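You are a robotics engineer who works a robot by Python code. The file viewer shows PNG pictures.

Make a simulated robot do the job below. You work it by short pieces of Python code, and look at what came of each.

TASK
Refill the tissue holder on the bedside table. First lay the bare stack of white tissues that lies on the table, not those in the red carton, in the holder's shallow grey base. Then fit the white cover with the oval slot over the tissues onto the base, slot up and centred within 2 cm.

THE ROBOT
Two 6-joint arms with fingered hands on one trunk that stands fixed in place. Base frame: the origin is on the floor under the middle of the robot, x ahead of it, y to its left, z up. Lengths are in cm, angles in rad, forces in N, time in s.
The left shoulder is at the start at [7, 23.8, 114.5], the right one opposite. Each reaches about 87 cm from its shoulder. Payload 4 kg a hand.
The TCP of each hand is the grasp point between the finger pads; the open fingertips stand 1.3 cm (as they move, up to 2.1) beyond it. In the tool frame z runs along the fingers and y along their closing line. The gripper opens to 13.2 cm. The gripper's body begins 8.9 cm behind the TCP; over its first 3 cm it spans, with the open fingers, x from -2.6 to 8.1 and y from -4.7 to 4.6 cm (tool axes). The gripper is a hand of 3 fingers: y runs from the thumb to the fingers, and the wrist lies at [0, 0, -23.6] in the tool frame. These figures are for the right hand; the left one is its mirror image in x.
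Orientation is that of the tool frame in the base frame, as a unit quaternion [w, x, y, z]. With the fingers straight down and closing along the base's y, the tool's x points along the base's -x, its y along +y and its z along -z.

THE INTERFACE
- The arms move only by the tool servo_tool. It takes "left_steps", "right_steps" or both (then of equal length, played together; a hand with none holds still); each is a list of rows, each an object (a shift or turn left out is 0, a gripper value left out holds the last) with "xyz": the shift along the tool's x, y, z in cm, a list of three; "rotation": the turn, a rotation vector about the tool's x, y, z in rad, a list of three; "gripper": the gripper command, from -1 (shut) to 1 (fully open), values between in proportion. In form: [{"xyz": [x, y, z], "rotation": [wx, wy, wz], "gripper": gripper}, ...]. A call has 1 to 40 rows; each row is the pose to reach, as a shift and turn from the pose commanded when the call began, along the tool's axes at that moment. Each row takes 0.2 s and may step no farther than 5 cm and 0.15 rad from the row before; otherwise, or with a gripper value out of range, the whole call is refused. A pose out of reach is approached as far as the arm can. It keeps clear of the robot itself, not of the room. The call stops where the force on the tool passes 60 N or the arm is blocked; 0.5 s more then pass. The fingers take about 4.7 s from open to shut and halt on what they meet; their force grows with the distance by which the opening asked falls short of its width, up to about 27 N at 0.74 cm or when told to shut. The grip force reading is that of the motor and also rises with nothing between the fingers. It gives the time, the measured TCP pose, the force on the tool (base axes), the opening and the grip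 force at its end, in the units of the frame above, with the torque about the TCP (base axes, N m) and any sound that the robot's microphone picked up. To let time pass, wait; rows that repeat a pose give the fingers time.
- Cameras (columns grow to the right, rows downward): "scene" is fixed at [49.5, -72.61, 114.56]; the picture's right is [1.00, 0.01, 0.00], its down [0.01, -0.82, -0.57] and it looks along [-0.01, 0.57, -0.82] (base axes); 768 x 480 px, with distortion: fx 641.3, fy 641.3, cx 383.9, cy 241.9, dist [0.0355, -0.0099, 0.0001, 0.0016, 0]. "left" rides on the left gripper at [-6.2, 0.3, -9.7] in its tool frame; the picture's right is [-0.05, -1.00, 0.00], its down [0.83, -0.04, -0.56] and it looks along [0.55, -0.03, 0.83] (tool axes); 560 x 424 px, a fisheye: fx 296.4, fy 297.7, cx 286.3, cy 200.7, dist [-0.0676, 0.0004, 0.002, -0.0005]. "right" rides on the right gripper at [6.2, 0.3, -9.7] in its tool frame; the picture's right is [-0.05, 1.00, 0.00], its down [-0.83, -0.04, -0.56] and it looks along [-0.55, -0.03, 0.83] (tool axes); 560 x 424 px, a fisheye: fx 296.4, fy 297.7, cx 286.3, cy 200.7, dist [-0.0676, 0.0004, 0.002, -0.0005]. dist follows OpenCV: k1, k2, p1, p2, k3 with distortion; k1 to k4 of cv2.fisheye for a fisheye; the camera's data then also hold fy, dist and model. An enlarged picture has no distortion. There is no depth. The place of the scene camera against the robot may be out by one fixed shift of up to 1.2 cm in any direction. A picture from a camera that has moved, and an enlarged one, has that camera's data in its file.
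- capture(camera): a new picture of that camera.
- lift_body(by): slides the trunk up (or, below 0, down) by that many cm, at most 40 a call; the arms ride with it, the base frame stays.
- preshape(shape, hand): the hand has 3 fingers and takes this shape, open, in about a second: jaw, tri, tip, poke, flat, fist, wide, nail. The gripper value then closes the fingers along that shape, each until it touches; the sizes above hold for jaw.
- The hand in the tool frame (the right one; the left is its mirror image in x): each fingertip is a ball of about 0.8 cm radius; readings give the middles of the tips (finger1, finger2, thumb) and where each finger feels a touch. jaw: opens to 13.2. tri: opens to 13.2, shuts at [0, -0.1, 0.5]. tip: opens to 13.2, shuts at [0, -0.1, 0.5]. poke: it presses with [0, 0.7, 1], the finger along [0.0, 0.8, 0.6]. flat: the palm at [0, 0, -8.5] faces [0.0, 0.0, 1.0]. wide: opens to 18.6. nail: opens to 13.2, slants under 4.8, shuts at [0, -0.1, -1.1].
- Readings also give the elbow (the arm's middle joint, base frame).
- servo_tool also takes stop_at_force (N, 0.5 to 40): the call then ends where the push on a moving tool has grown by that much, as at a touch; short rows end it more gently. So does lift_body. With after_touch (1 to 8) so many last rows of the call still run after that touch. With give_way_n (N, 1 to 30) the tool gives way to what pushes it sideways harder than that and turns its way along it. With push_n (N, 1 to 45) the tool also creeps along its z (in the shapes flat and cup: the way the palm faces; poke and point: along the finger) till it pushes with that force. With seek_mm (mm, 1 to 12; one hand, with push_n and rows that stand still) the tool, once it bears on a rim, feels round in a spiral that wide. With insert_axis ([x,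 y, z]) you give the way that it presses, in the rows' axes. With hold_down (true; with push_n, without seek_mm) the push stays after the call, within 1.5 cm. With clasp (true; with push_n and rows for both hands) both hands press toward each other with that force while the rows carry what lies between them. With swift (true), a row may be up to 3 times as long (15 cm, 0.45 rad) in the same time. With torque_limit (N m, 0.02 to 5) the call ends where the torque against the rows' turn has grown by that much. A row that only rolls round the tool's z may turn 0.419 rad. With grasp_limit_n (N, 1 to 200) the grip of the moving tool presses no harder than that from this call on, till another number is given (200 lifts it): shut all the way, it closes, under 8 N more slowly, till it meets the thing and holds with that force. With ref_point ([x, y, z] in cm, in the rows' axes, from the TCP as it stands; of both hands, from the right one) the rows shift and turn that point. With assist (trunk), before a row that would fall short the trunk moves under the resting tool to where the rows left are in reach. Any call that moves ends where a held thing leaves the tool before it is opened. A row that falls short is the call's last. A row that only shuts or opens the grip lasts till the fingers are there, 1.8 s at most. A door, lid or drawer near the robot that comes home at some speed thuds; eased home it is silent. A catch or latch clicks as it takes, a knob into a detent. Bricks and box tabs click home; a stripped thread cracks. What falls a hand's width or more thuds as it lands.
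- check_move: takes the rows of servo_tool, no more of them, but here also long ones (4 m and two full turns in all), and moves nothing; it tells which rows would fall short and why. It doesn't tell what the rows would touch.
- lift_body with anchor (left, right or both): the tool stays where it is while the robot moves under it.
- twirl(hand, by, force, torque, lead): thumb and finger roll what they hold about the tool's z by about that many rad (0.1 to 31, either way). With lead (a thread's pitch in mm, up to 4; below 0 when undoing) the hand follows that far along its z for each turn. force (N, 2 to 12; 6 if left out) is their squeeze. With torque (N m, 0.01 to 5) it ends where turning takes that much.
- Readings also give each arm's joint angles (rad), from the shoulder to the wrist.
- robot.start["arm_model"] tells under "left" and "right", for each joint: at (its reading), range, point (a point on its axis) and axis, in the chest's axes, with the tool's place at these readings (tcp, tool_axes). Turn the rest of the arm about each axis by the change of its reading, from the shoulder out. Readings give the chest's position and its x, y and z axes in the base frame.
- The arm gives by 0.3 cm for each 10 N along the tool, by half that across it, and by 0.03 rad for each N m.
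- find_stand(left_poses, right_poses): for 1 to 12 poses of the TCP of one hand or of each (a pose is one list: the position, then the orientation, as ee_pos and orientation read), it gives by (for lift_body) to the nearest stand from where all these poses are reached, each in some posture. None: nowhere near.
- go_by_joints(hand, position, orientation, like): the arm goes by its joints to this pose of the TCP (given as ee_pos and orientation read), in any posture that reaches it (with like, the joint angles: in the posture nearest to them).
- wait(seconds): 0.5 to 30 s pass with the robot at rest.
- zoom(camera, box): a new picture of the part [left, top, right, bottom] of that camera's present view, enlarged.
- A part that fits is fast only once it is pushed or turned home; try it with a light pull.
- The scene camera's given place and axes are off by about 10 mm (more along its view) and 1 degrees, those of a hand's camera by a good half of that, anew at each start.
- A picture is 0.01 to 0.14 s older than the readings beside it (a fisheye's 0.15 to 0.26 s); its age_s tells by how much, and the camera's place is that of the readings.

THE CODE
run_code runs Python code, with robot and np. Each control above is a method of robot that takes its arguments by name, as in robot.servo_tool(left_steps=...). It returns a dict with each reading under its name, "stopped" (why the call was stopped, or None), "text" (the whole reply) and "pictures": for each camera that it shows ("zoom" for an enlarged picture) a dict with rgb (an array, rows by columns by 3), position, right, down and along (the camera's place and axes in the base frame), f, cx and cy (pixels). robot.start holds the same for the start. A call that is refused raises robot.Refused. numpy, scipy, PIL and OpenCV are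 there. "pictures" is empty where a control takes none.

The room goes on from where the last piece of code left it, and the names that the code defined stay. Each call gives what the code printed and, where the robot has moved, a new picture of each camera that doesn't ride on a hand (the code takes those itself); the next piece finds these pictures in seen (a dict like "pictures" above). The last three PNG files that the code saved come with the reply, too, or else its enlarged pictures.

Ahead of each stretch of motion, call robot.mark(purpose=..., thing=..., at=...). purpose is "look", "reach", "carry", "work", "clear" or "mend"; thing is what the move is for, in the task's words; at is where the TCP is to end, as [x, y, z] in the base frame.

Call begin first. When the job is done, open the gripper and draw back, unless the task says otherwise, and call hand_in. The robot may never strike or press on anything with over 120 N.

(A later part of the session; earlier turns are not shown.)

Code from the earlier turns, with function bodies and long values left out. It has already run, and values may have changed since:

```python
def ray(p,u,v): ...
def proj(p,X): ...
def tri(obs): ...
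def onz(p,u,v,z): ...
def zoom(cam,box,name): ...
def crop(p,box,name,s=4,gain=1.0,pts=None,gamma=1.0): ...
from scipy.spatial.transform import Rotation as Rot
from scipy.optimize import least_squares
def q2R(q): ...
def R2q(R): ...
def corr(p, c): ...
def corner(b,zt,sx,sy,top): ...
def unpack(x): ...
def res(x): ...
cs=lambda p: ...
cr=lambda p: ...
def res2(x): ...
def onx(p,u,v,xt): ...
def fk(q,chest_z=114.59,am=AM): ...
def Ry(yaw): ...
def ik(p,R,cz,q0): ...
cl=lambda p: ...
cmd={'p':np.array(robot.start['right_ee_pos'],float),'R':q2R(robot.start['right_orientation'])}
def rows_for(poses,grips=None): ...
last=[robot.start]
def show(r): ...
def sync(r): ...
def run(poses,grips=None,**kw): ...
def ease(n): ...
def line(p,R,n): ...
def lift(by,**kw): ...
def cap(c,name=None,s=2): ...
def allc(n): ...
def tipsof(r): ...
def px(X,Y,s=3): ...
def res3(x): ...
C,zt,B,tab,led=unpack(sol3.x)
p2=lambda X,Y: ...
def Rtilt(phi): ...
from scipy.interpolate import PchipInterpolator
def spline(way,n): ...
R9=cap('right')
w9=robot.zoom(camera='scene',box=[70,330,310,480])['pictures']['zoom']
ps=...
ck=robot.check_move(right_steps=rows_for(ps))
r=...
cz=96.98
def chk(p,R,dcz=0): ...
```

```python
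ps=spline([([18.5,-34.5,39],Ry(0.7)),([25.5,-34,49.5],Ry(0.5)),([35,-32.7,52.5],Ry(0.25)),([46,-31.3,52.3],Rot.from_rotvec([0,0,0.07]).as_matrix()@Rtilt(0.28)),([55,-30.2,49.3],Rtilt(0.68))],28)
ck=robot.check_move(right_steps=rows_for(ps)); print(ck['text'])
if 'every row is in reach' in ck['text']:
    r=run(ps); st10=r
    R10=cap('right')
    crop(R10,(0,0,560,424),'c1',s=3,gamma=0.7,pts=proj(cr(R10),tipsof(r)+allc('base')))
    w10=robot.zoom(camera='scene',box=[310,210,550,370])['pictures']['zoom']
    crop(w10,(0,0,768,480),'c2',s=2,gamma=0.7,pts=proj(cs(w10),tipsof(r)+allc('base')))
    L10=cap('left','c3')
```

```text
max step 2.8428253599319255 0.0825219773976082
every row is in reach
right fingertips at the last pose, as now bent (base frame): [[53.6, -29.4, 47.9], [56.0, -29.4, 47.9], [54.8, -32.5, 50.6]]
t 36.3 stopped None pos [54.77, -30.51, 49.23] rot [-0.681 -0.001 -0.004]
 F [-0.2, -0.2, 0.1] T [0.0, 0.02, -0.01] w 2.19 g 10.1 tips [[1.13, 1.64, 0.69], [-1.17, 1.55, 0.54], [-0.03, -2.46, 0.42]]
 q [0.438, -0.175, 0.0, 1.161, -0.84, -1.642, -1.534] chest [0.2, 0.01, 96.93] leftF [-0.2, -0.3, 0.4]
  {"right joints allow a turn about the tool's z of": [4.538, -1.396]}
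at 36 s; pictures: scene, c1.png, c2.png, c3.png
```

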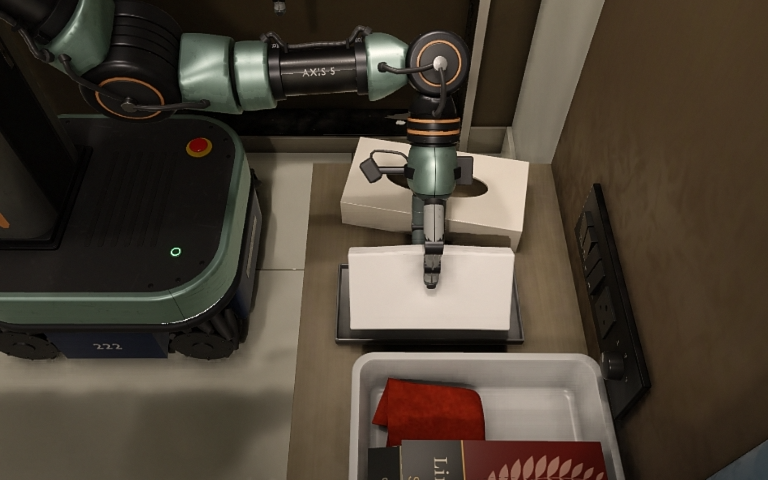

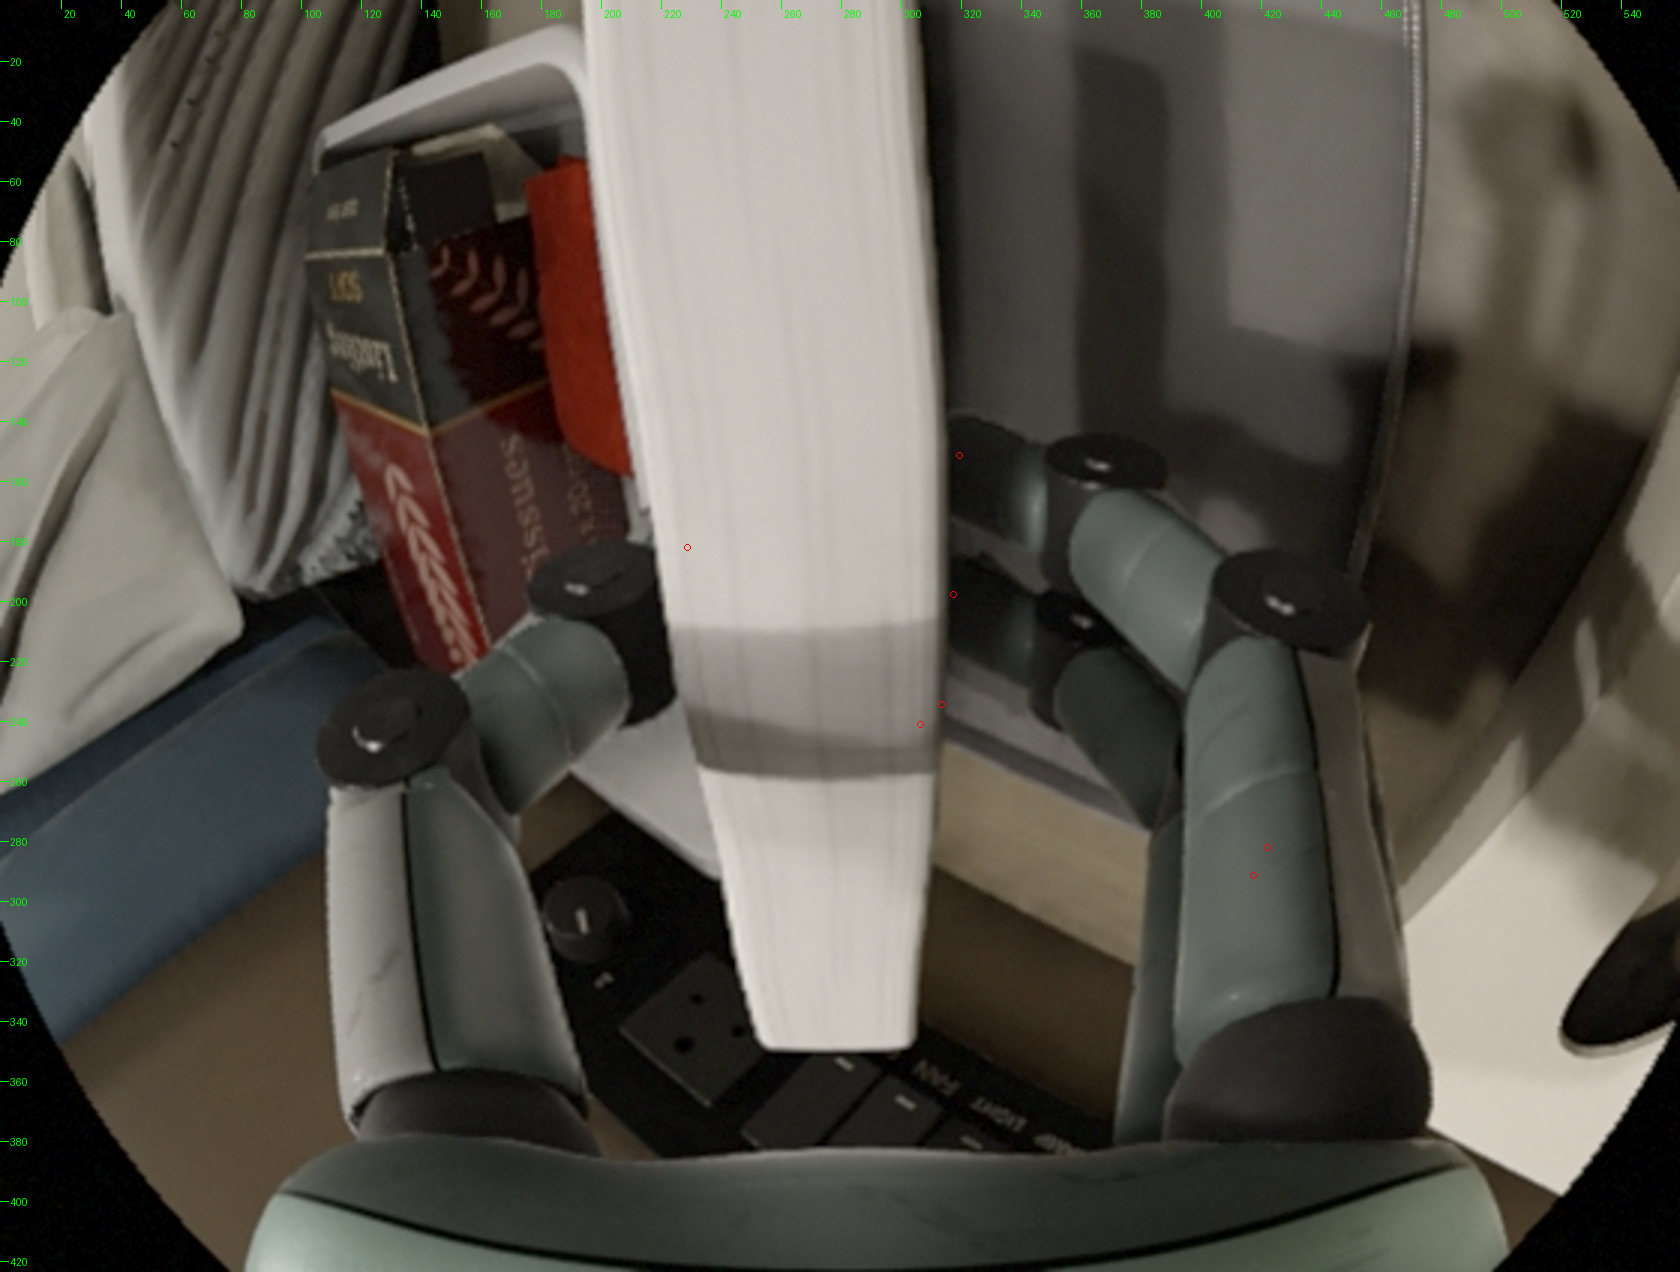

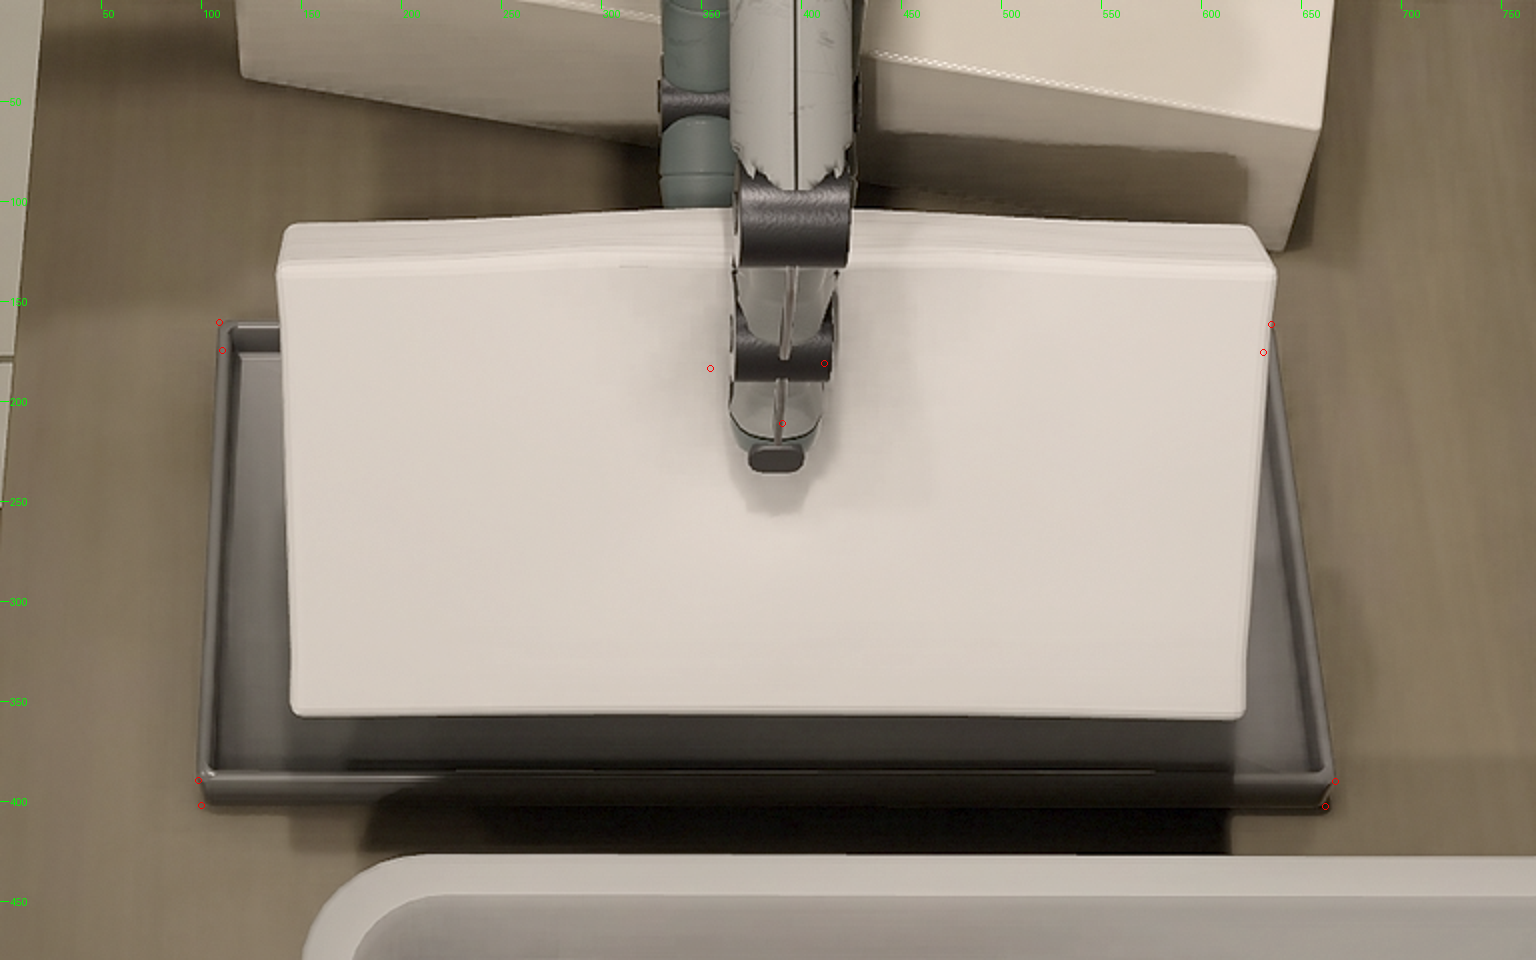

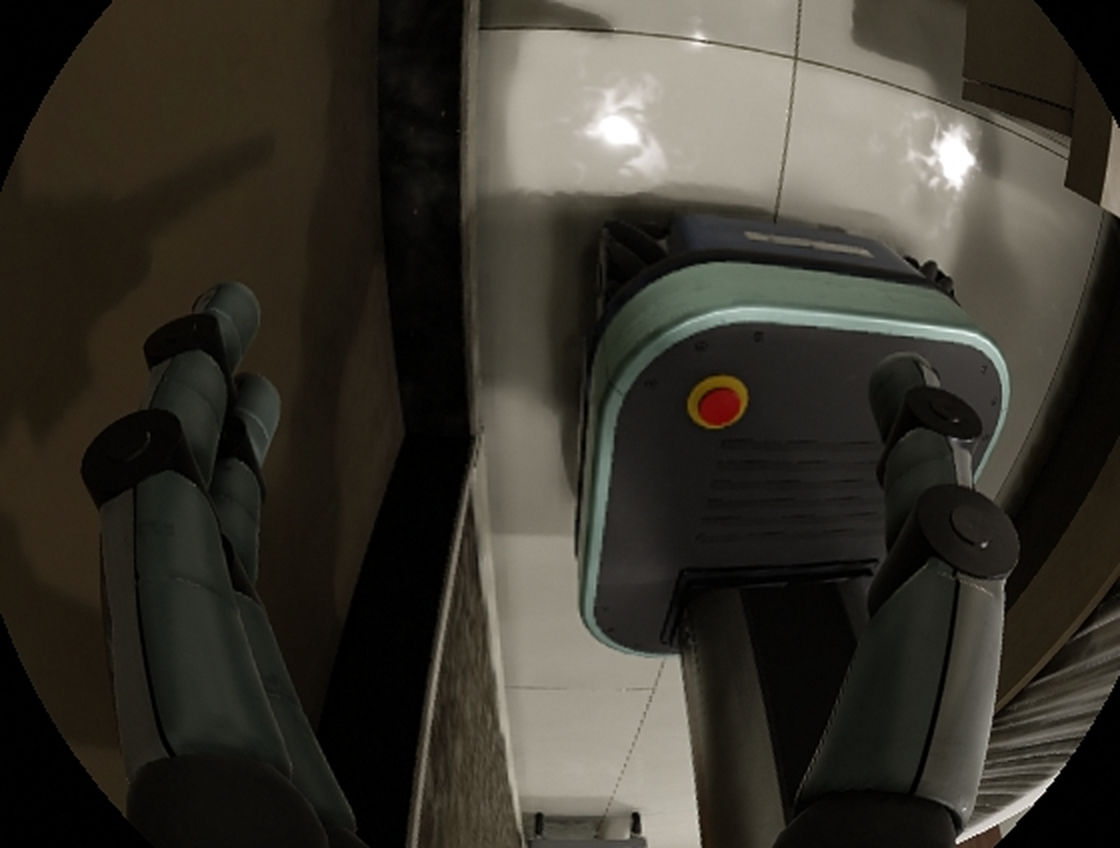

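```python
def sc(x,a,b,c):  # a along tool x, b thickness (tool y), c width (tool z)
    return x[:3]+Rot.from_rotvec(x[3:6]).as_matrix()@Rtilt(0.68)@np.array([a*19.1/2,b*2.9/2,c*9.48/2])
ob=[(cs(w10),(1,-1,-1),p2(276,266)),(cs(w10),(-1,-1,-1),p2(1277,269)),(cs(w10),(1,-1,1),p2(291,717)),(cs(w10),(-1,-1,1),p2(1245,720)),(cs(w10),(1,1,-1),p2(287,223)),(cs(w10),(-1,1,-1),p2(1251,224)),
    (cr(R10),(-1,-1,-1),px(760,1051)),(cr(R10),(-1,1,-1),px(917,1050))]
s=least_squares(lambda x:np.concatenate([proj(p,sc(x,*k))[0]-uv for p,k,uv in ob]),np.r_[55,-31,48,0,0,0])
print(s.x,np.round(s.fun,1)); xs=s.x
P=np.array(st10['right_ee_pos']);Rm=q2R(st10['right_orientation'])
for k in [(1,1,1),(-1,1,1),(1,-1,1),(-1,-1,1),(1,1,-1),(-1,1,-1)]: print(k,sc(xs,*k),Rm.T@(sc(xs,*k)-P))
print('base corners now',onz(cs(w10),*p2(196,781),zt+1.18),onz(cs(w10),*p2(1336,781),zt+1.18),onz(cs(w10),*p2(218,321),zt+1.18))
print('inner',onz(cs(w10),*p2(233,328),zt+1.18),onz(cs(w10),*p2(700,769),zt+1.18))
for z in [0.2,0.3,0.4]:print('floor corner',z,onz(cs(w10),*p2(236,354),zt+z))
```

```text
[ 54.691 -32.233  47.948   0.026  -0.018  -0.008] [ 1.1  0.5 -0.3 -0.9 -1.3  0.4  2.2 -0.3  0.5 -1.3 -0.4 -1.9  1.2 -3.7
 -2.4 -2.6]
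(1, 1, 1) [ 45.21  -33.886  43.138] [9.555 1.18  6.871]
(-1, 1, 1) [ 64.306 -34.046  43.472] [-9.542  0.917  6.687]
(1, -1, 1) [ 45.16  -36.188  44.901] [ 9.595 -1.719  6.951]
(-1, -1, 1) [ 64.256 -36.348  45.236] [-9.503 -1.982  6.767]
(1, 1, -1) [ 45.126 -28.119  50.661] [ 9.651  0.919 -2.605]
(-1, 1, -1) [ 64.223 -28.279  50.995] [-9.447  0.657 -2.789]
base corners now [ 43.056 -35.566  40.804] [ 66.904 -35.507  40.804] [ 43.047 -24.108  40.804]
inner [ 43.393 -24.295  40.804] [ 53.597 -35.262  40.804]
floor corner 0.2 [ 43.415 -24.365  39.824]
floor corner 0.3 [ 43.423 -24.429  39.924]
floor corner 0.4 [ 43.43  -24.493  40.024]
at 36 s; pictures: none, as the robot has not moved
```

```python
Rfix=Rot.from_rotvec([0,0.012,0.008]).as_matrix()
ps=line([55.3,-30.2,45.6],Rfix@Rtilt(0.79),7)
ck=robot.check_move(right_steps=rows_for(ps)); print(ck['text'])
if 'every row is in reach' in ck['text']:
    r=run(ps,stop_at_force=3); st11=r
    P1=np.array(r['right_ee_pos']);Rm1=q2R(r['right_orientation'])
    mv=lambda X:P1+Rm1@(Rm.T@(X-P))
    cs8=[mv(sc(xs,a,b,c)) for a in(-1,1) for b in(-1,1) for c in(-1,1)]
    print('low edge',mv(sc(xs,1,1,1)),mv(sc(xs,-1,1,1)))
    R11=cap('right')
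    crop(R11,(0,0,560,424),'c1',s=3,gamma=0.6,pts=proj(cr(R11),tipsof(r)+allc('base')))
    w11=robot.zoom(camera='scene',box=[310,210,550,370])['pictures']['zoom']
    crop(w11,(0,0,768,480),'c2',s=2,gamma=0.7,pts=proj(cs(w11),tipsof(r)+allc('base')+cs8))
```

```text
every row is in reach
right fingertips at the last pose, as now bent (base frame): [[53.9, -29.6, 44.1], [56.3, -29.6, 44.1], [55.2, -32.3, 47.2]]
t 38.6 stopped None pos [55.23, -30.3, 45.68] rot [-0.793  0.008  0.01 ]
 F [0.4, 0.2, 0.4] T [0.01, -0.02, 0.0] w 2.19 g 10.2 tips [[1.13, 1.64, 0.69], [-1.17, 1.55, 0.54], [-0.03, -2.46, 0.42]]
 q [0.506, -0.188, 0.0, 0.874, -0.955, -1.531, -1.368] chest [0.19, 0.01, 96.93] leftF [-0.5, -0.6, 0.0]
  {"right joints allow a turn about the tool's z of": [4.363, -1.571]}
low edge [ 45.667 -34.459  40.097] [ 64.766 -34.33   40.255]
at 39 s; pictures: scene, c1.png, c2.png
```

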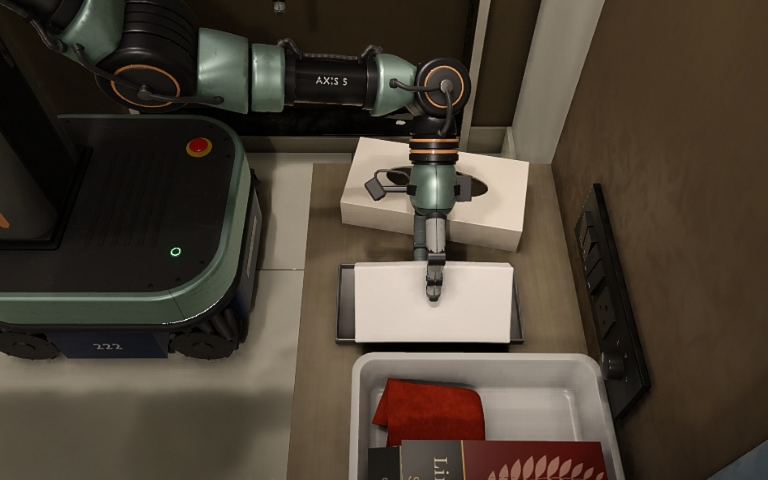

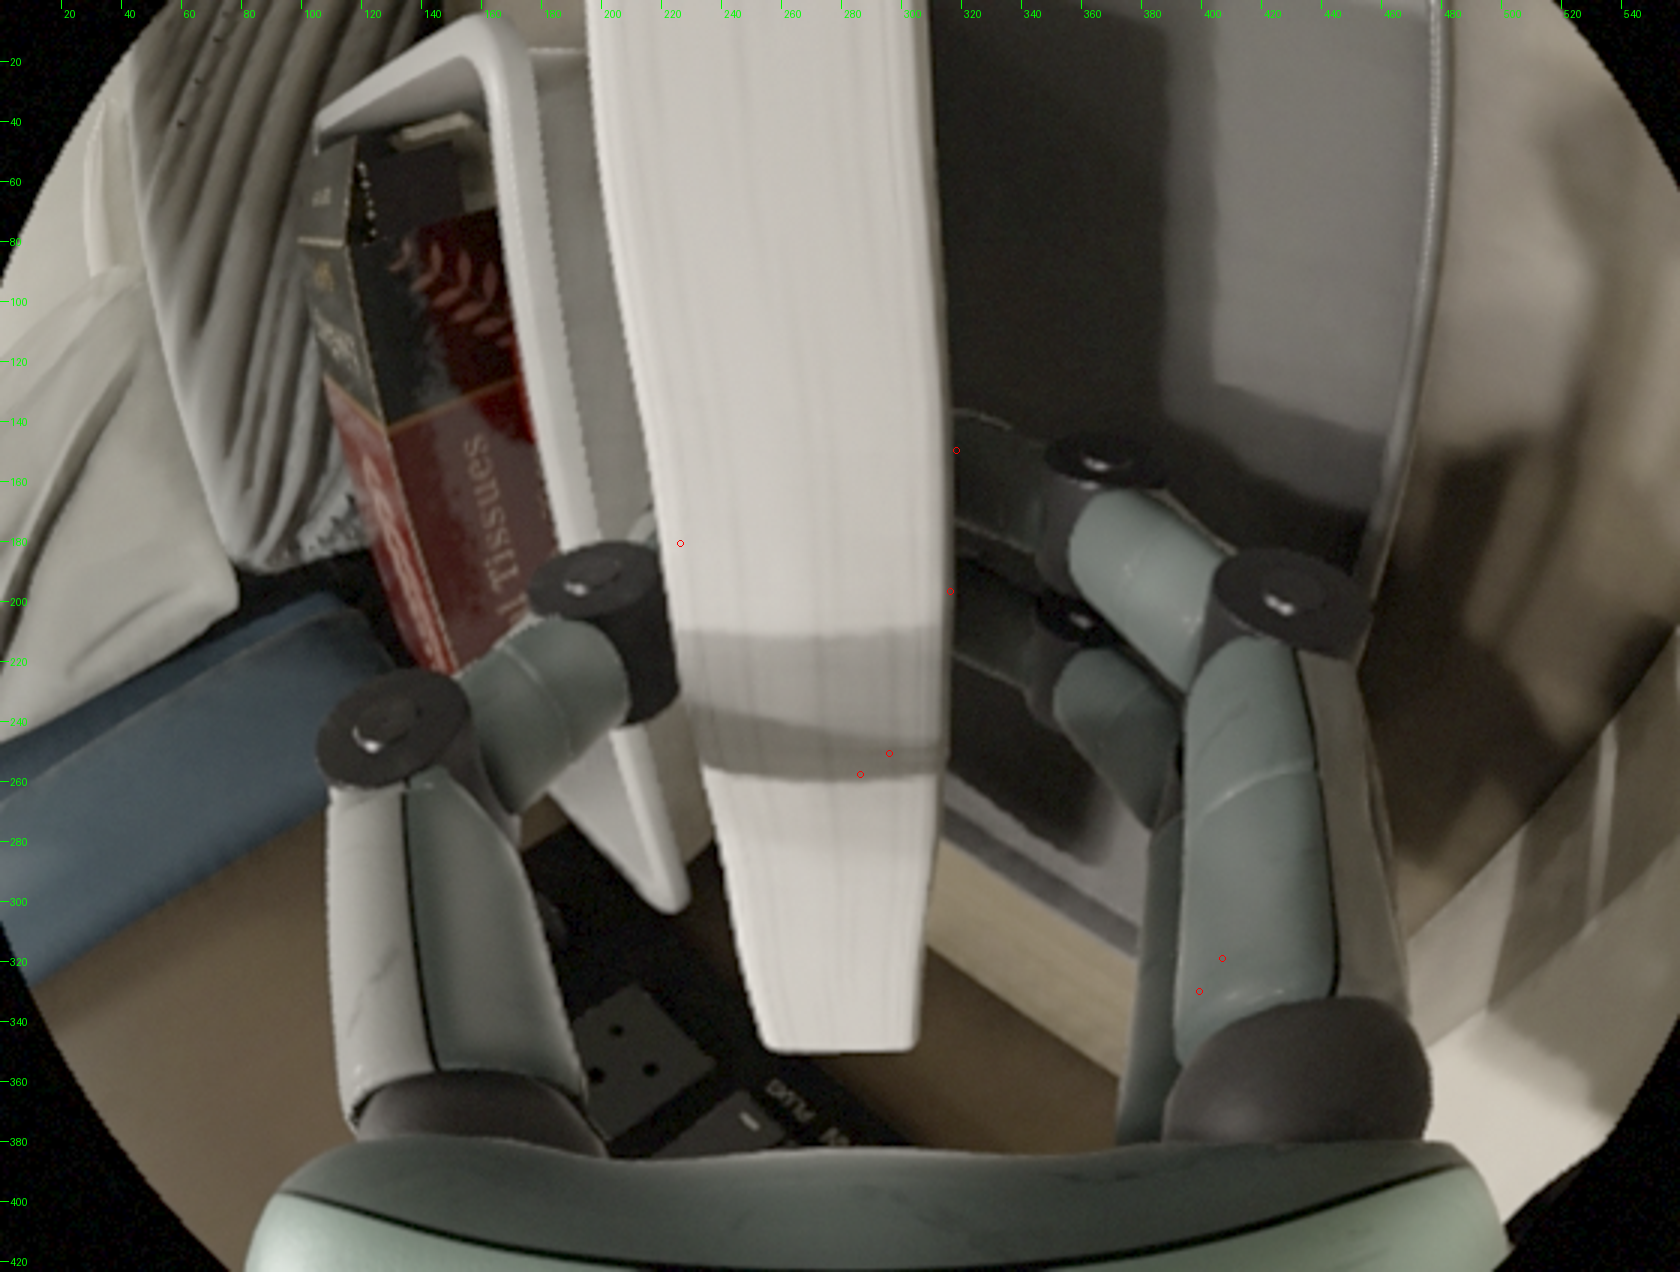

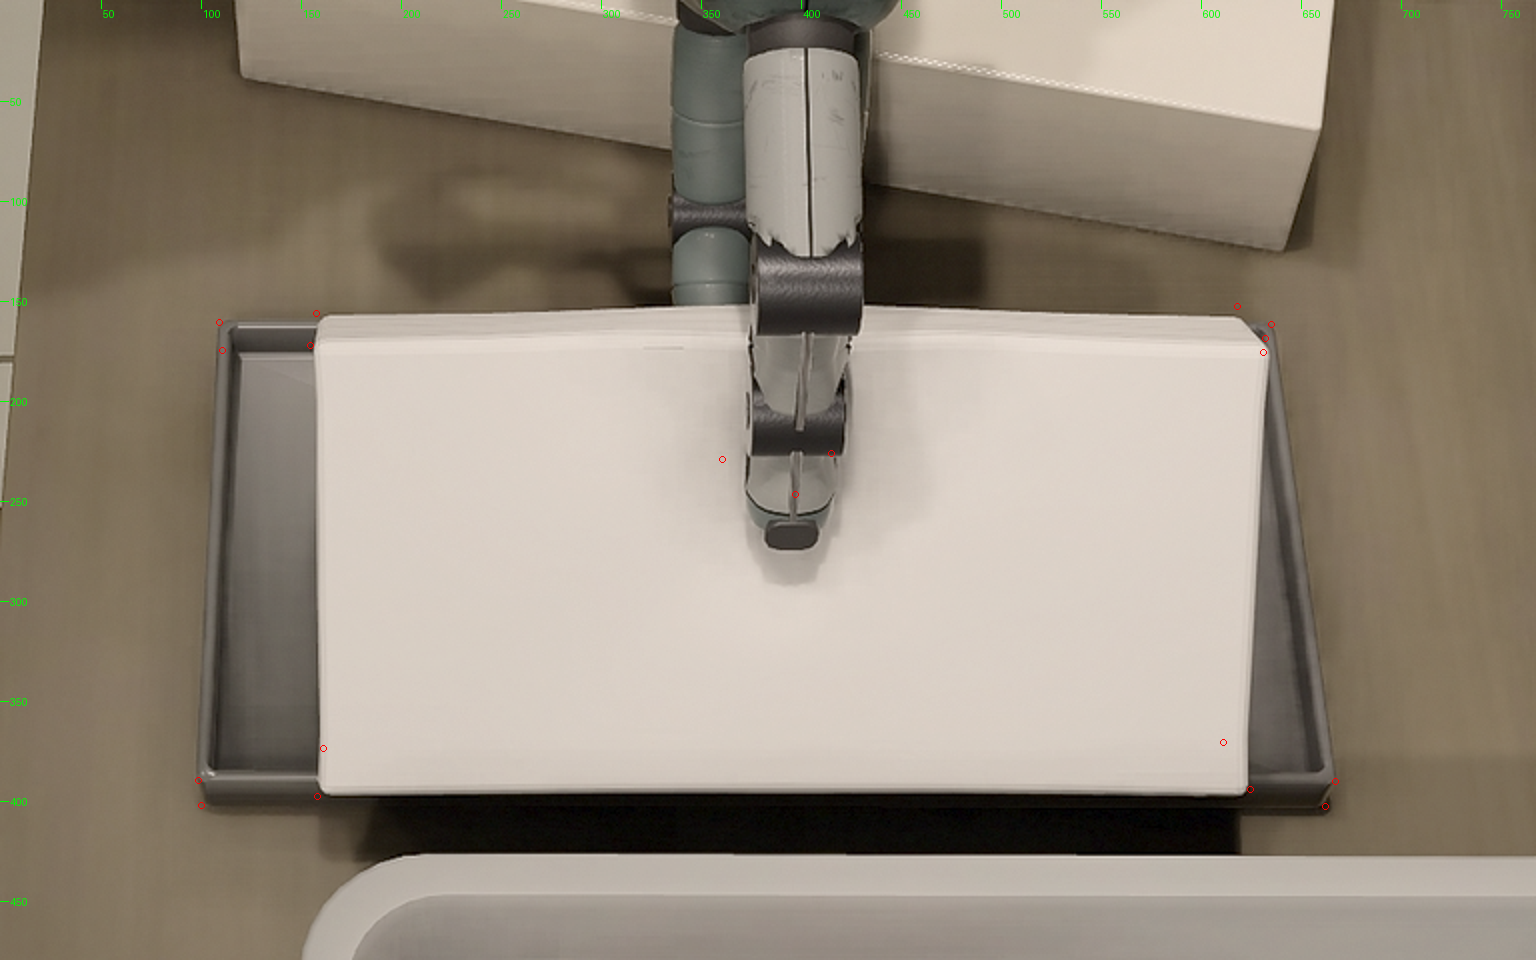

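```python
ps=[];gs=[]
tip0=cmd['p']+cmd['R']@np.array([0,0.8+3.3/2,0.5]); print(tip0)
f=PchipInterpolator([0,0.5,1],[[tip0[1],tip0[2]],[-26.0,43.25],[-22.9,43.9]])
for i in range(1,11):
    w=min(2.2+0.56*i,7.6)
    if i<=2: ps.append((cmd['p'].copy(),cmd['R']))
    else:
        s=(i-2)/8; R=Rfix@Rtilt(0.79+(0.47-0.79)*s)
        ps.append((np.r_[tip0[0],f(s)]-R@np.array([0,0.8+w/2,0.5]),R))
    gs.append(2*7.6/13.2-1)
print(np.array([p for p,_ in ps]))
ck=robot.check_move(right_steps=rows_for(ps)); print(ck['text'])
if 'every row is in reach' in ck['text']:
    robot.mark(purpose='clear',thing='stack of white tissues',at=[float(a) for a in ps[-1][0]])
    r=run(ps,gs); st12=r
    R12=cap('right')
    crop(R12,(0,0,560,424),'c1',s=3,gamma=0.6,pts=proj(cr(R12),tipsof(r)+allc('base')))
    w12=robot.zoom(camera='scene',box=[310,210,550,370])['pictures']['zoom']
    crop(w12,(0,0,768,480),'c2',s=2,gamma=0.7,pts=proj(cs(w12),tipsof(r)+allc('base')))
```

```text
[ 55.264 -28.831  43.508]
[[ 55.3   -30.2    45.6  ]
 [ 55.3   -30.2    45.6  ]
 [ 55.304 -29.812  45.601]
 [ 55.308 -29.412  45.637]
 [ 55.311 -29.008  45.698]
 [ 55.315 -28.598  45.763]
 [ 55.318 -28.18   45.863]
 [ 55.321 -27.752  46.027]
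 [ 55.324 -27.314  46.237]
 [ 55.325 -26.775  46.429]]
every row is in reach
right fingertips at the last pose, as now bent (base frame): [[53.9, -25.7, 45.2], [56.3, -25.7, 45.2], [55.2, -29.3, 47.3]]
t 41.6 stopped None pos [55.28, -26.85, 46.47] rot [-0.471  0.01   0.008]
 F [0.7, 0.0, 0.6] T [0.03, -0.01, 0.01] w 7.69 g 0.1 tips [[1.21, 4.69, 0.58], [-1.19, 4.68, 0.49], [-0.03, -4.66, 0.39]]
 q [0.461, -0.159, 0.0, 1.126, -0.613, -1.623, -1.531] chest [0.19, 0.01, 96.93] leftF [0.8, 1.2, -0.5]
  {"right joints allow a turn about the tool's z of": [4.538, -1.396]}
at 42 s; pictures: scene, c1.png, c2.png
```

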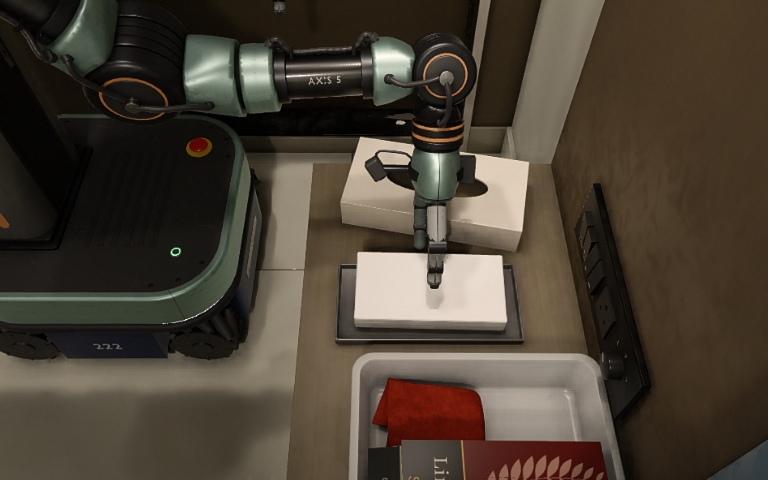

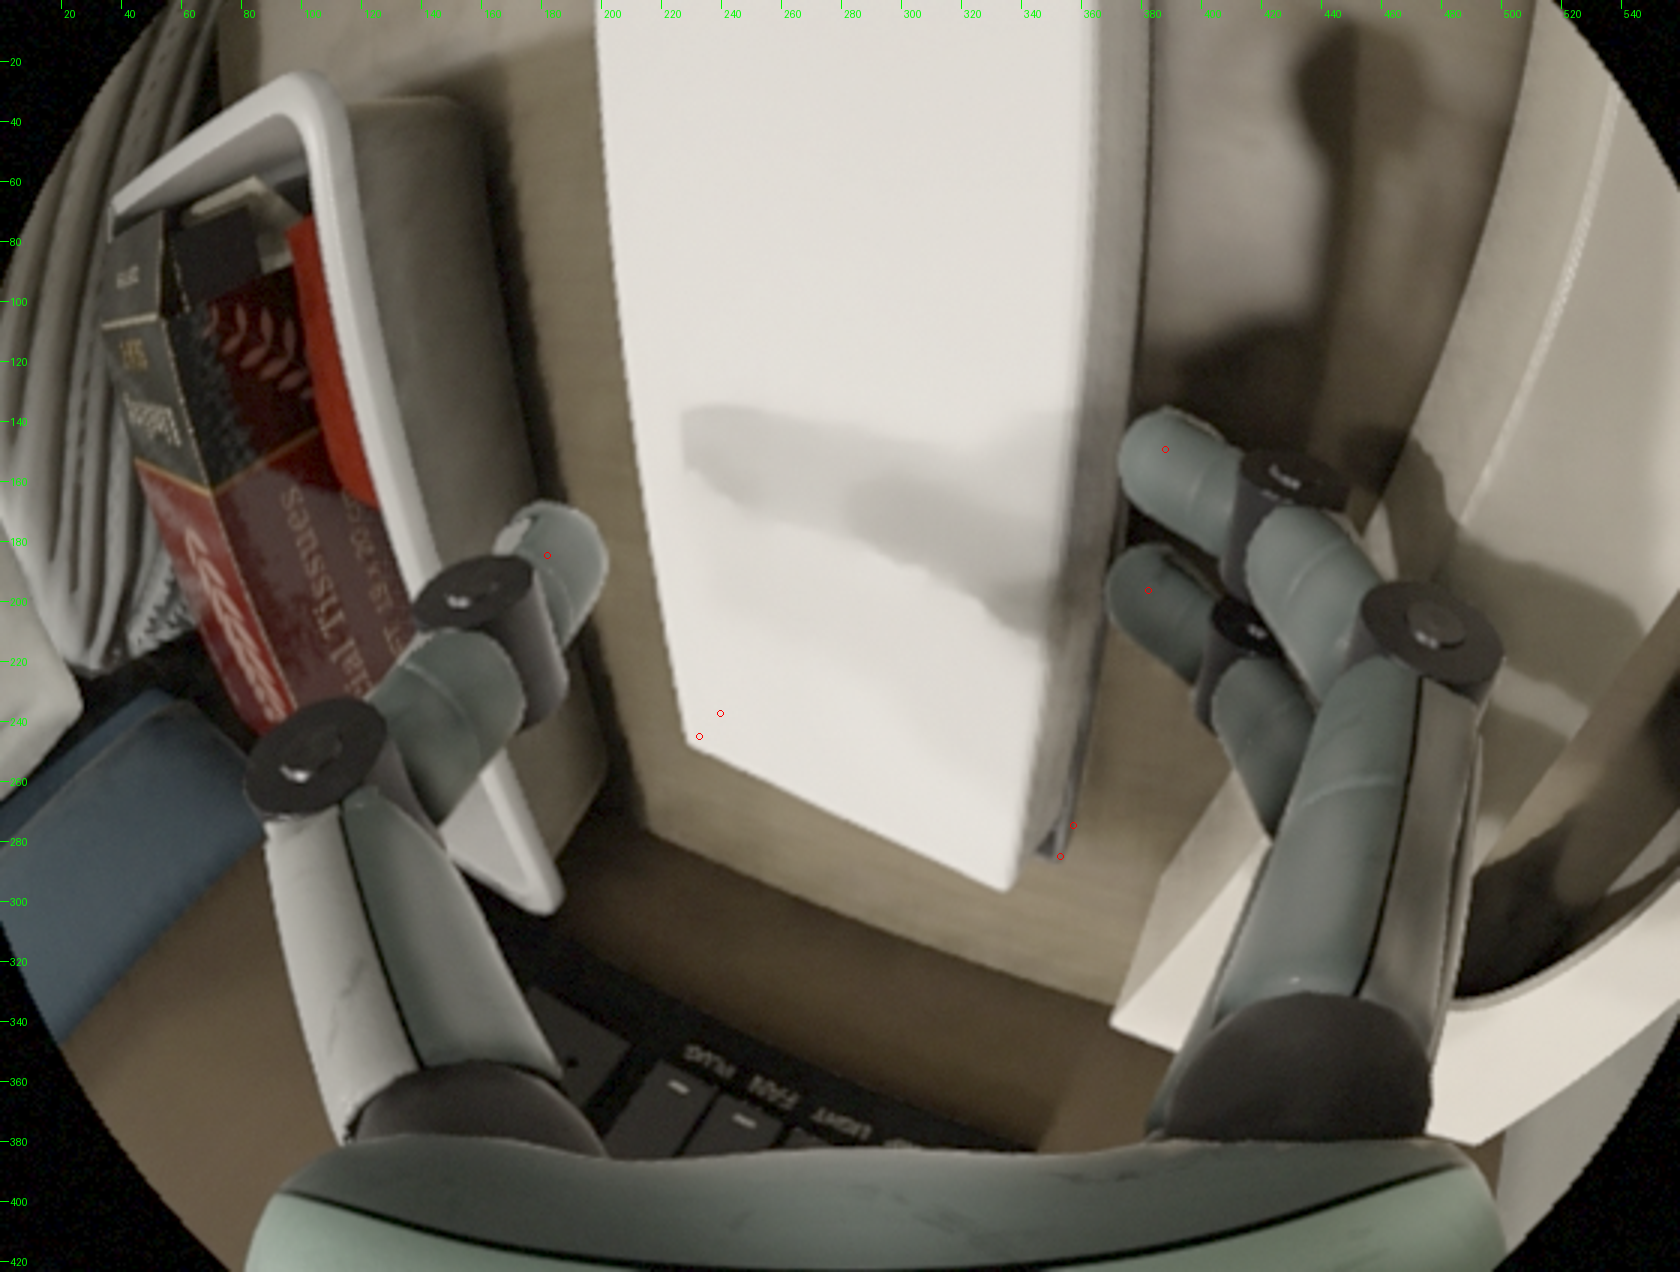

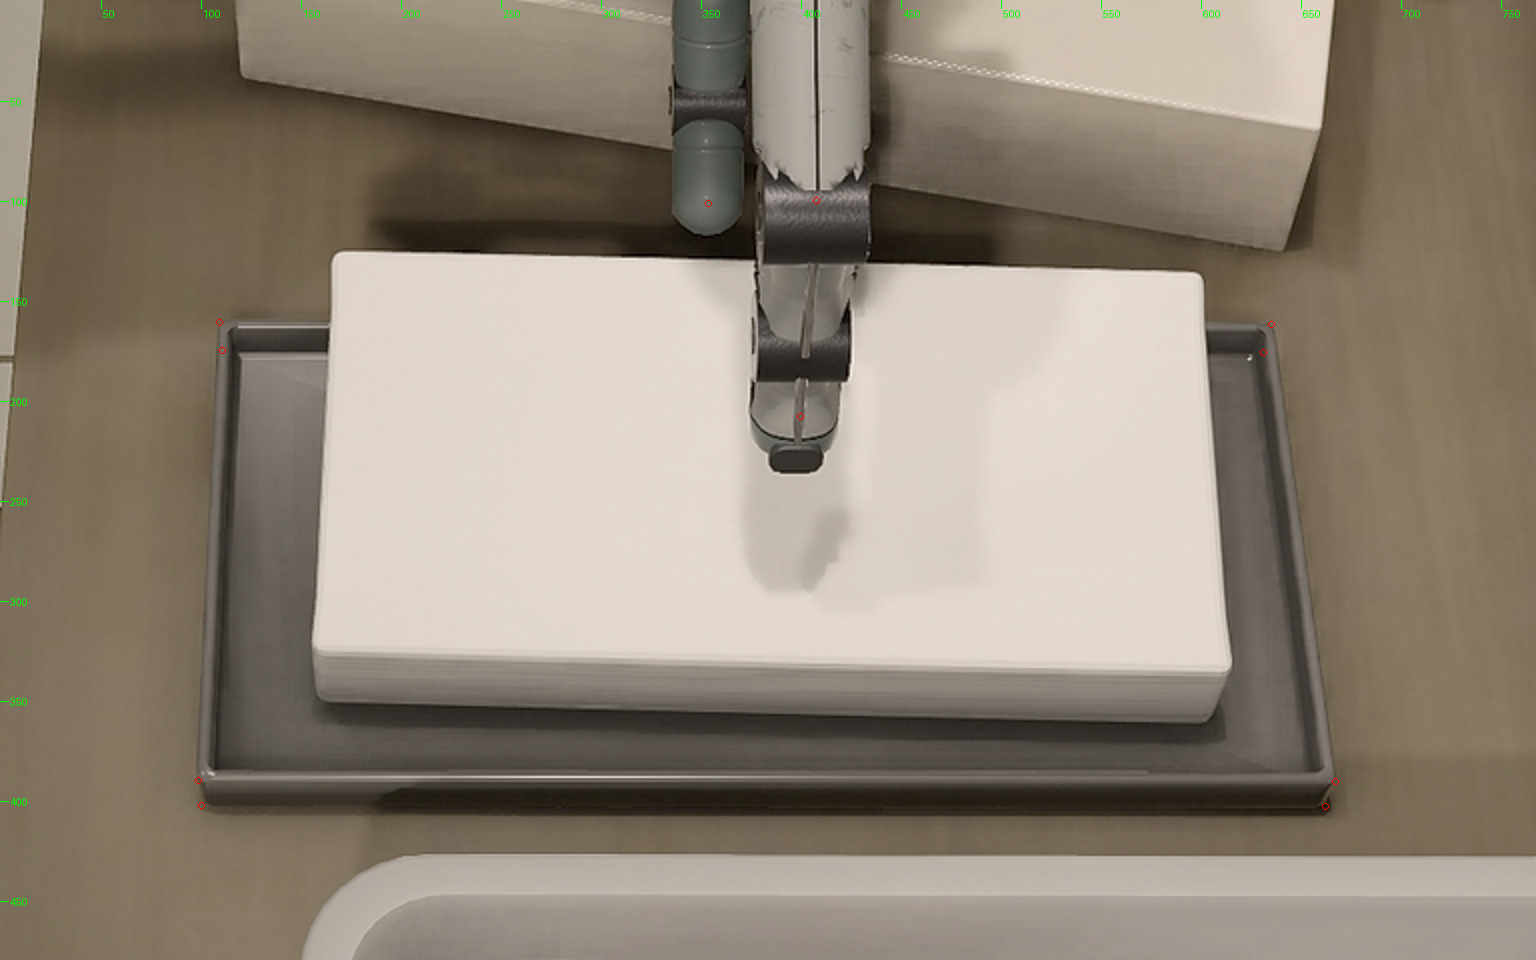

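```python
def sc2(x,a,b,c): return x[:3]+Rot.from_rotvec(x[3:6]).as_matrix()@np.array([a*19.1/2,b*9.48/2,c*2.9/2])
w13=robot.zoom(camera='right',box=[200,170,400,320])['pictures']['zoom']
ob=[(cs(w12),(-1,1,1),p2(333,250)),(cs(w12),(1,1,1),p2(1203,271)),(cs(w12),(-1,-1,1),p2(311,654)),(cs(w12),(1,-1,1),p2(1233,673)),(cs(w12),(-1,-1,-1),p2(316,702)),(cs(w12),(1,-1,-1),p2(1213,724)),
    (cr(R12),(1,-1,1),px(687,744)),(cr(R12),(1,1,1),px(1011,895))]
s=least_squares(lambda x:np.concatenate([proj(p,sc2(x,*k))[0]-uv for p,k,uv in ob]),np.r_[55,-29,41.3,0,0,0])
print(s.x,np.round(s.fun,1)); xs2=s.x
for a in(-1,1):
    for b in(-1,1): print(a,b,sc2(xs2,a,b,-1),sc2(xs2,a,b,1))
print(tri([(cs(w12),*p2(1203,271)),(cr(R12),*px(1011,895))]),tri([(cs(w12),*p2(1233,673)),(cr(R12),*px(687,744))]))
crop(w13,(0,0,560,560),'c1',s=2,gamma=0.8)
w14=robot.zoom(camera='right',box=[310,0,440,140])['pictures']['zoom']
crop(w14,(0,0,560,560),'c2',s=2,gamma=0.8)
```

```text
[ 55.161 -28.989  41.928   0.1    -0.006  -0.025] [-0.3 -0.1  0.7 -1.6  0.4 -1.1  0.7 -0.4  0.8  1.  -0.5 -0.1 -0.8 -2.3
 -1.1 -2.2]
-1 -1 [ 45.51  -33.322  39.962] [ 45.488 -33.611  42.847]
-1 1 [ 45.74  -23.892  40.91 ] [ 45.718 -24.182  43.796]
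1 -1 [ 64.604 -33.797  40.06 ] [ 64.582 -34.086  42.946]
1 1 [ 64.833 -24.367  41.008] [ 64.811 -24.657  43.894]
(array([ 64.853, -24.618,  43.897]), [0.12, 0.12]) (array([ 64.641, -34.039,  42.977]), [0.11, 0.11])
at 42 s; pictures: c1.png, c2.png
```

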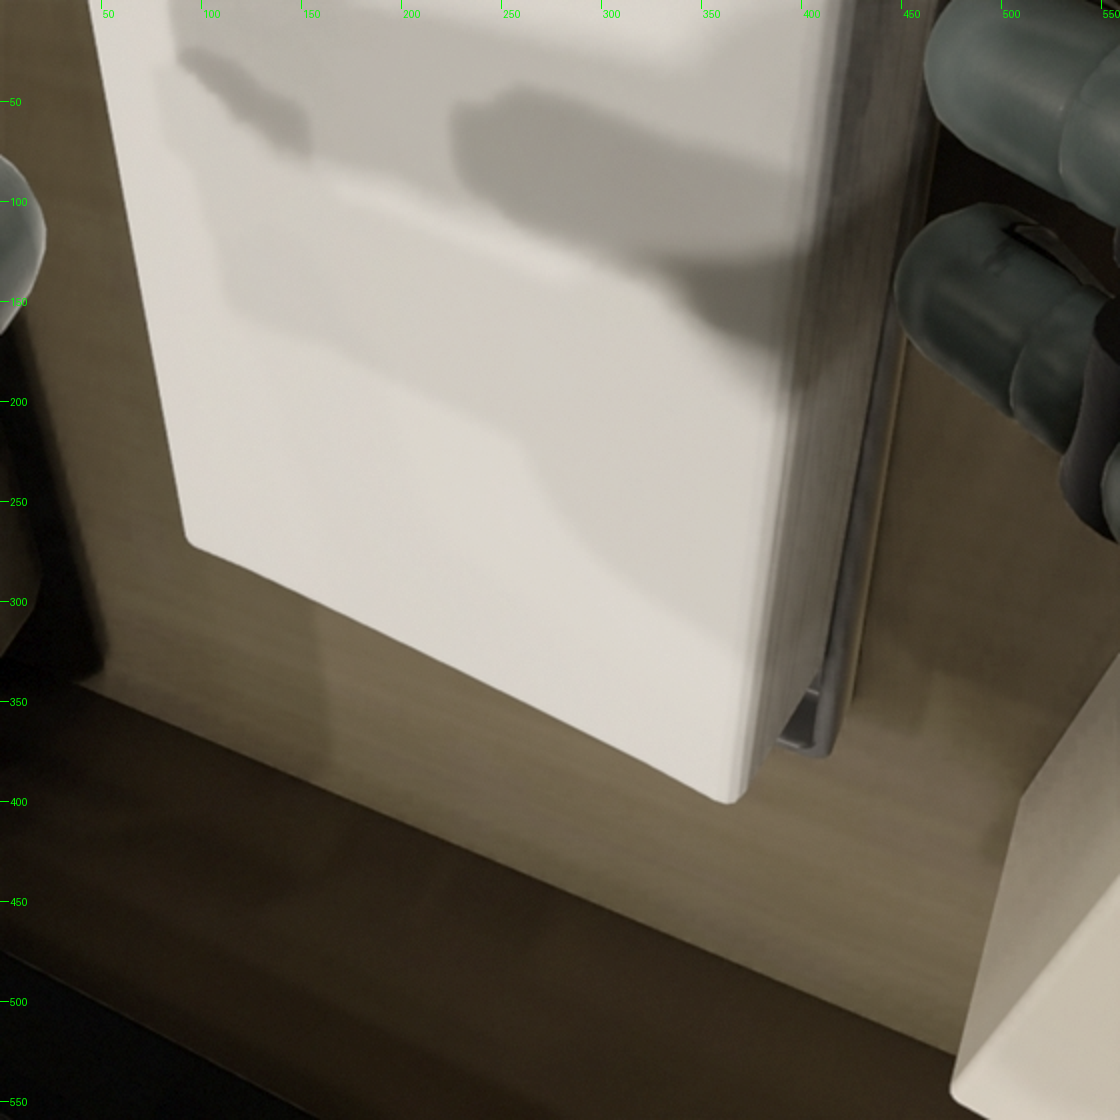

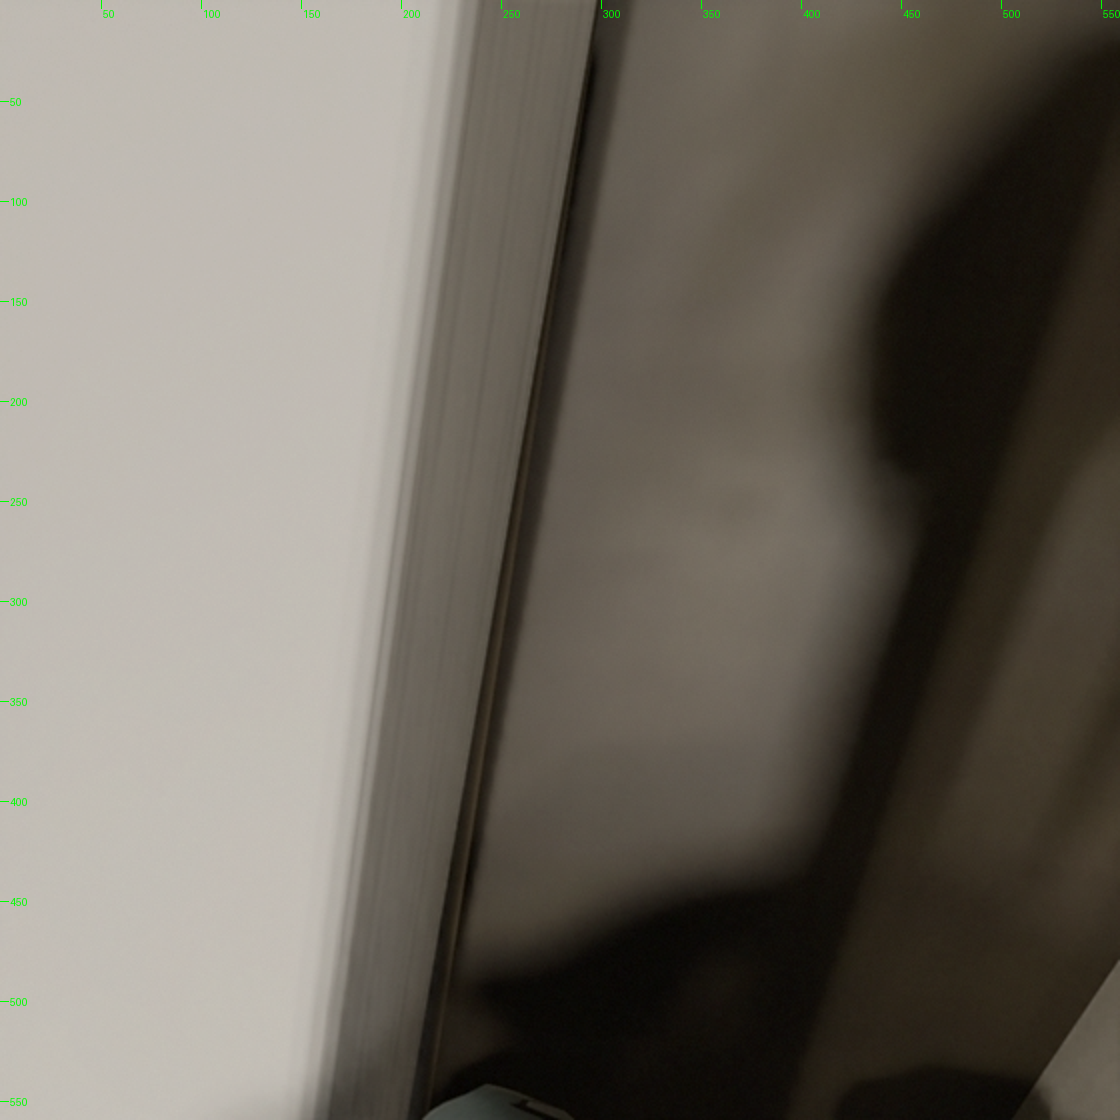

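```python
tl=np.array([0,4.69,0.53])
tip0=cmd['p']+cmd['R']@tl; print(tip0)
def tp(y,z,t,x=55.15):
    R=Rfix@Rtilt(t); return (np.array([x,y,z])-R@tl,R)
ps=spline([tp(-22.95,42.45,0.42),tp(-23.4,42.1,0.39),tp(-24.3,42.05,0.38)],8)
robot.mark(purpose='mend',thing='stack of white tissues',at=[float(a) for a in ps[-1][0]])
r=run(ps,stop_at_force=6); st13=r
R13=cap('right')
crop(R13,(0,0,560,424),'c1',s=3,gamma=0.7,pts=proj(cr(R13),tipsof(r)+allc('base')))
w13=robot.zoom(camera='scene',box=[310,210,550,370])['pictures']['zoom']
crop(w13,(0,0,768,480),'c2',s=2,gamma=0.7,pts=proj(cs(w13),tipsof(r)+allc('base')))
```

```text
[ 55.263 -22.833  43.833]
max step 0.45975053217001993 0.021308583136383827
t 43.6 stopped None pos [55.03, -28.64, 44.19] rot [-0.384  0.012  0.008]
 F [0.6, -1.1, -0.4] T [0.02, 0.0, -0.02] w 7.69 g 0.1 tips [[1.21, 4.69, 0.58], [-1.19, 4.68, 0.49], [-0.03, -4.66, 0.39]]
 q [0.45, -0.082, 0.0, 1.107, -0.459, -1.58, -1.545] chest [0.19, 0.0, 96.93] leftF [-0.8, -0.3, 0.0]
  {"right joints allow a turn about the tool's z of": [4.538, -1.396]}
at 44 s; pictures: scene, c1.png, c2.png
```

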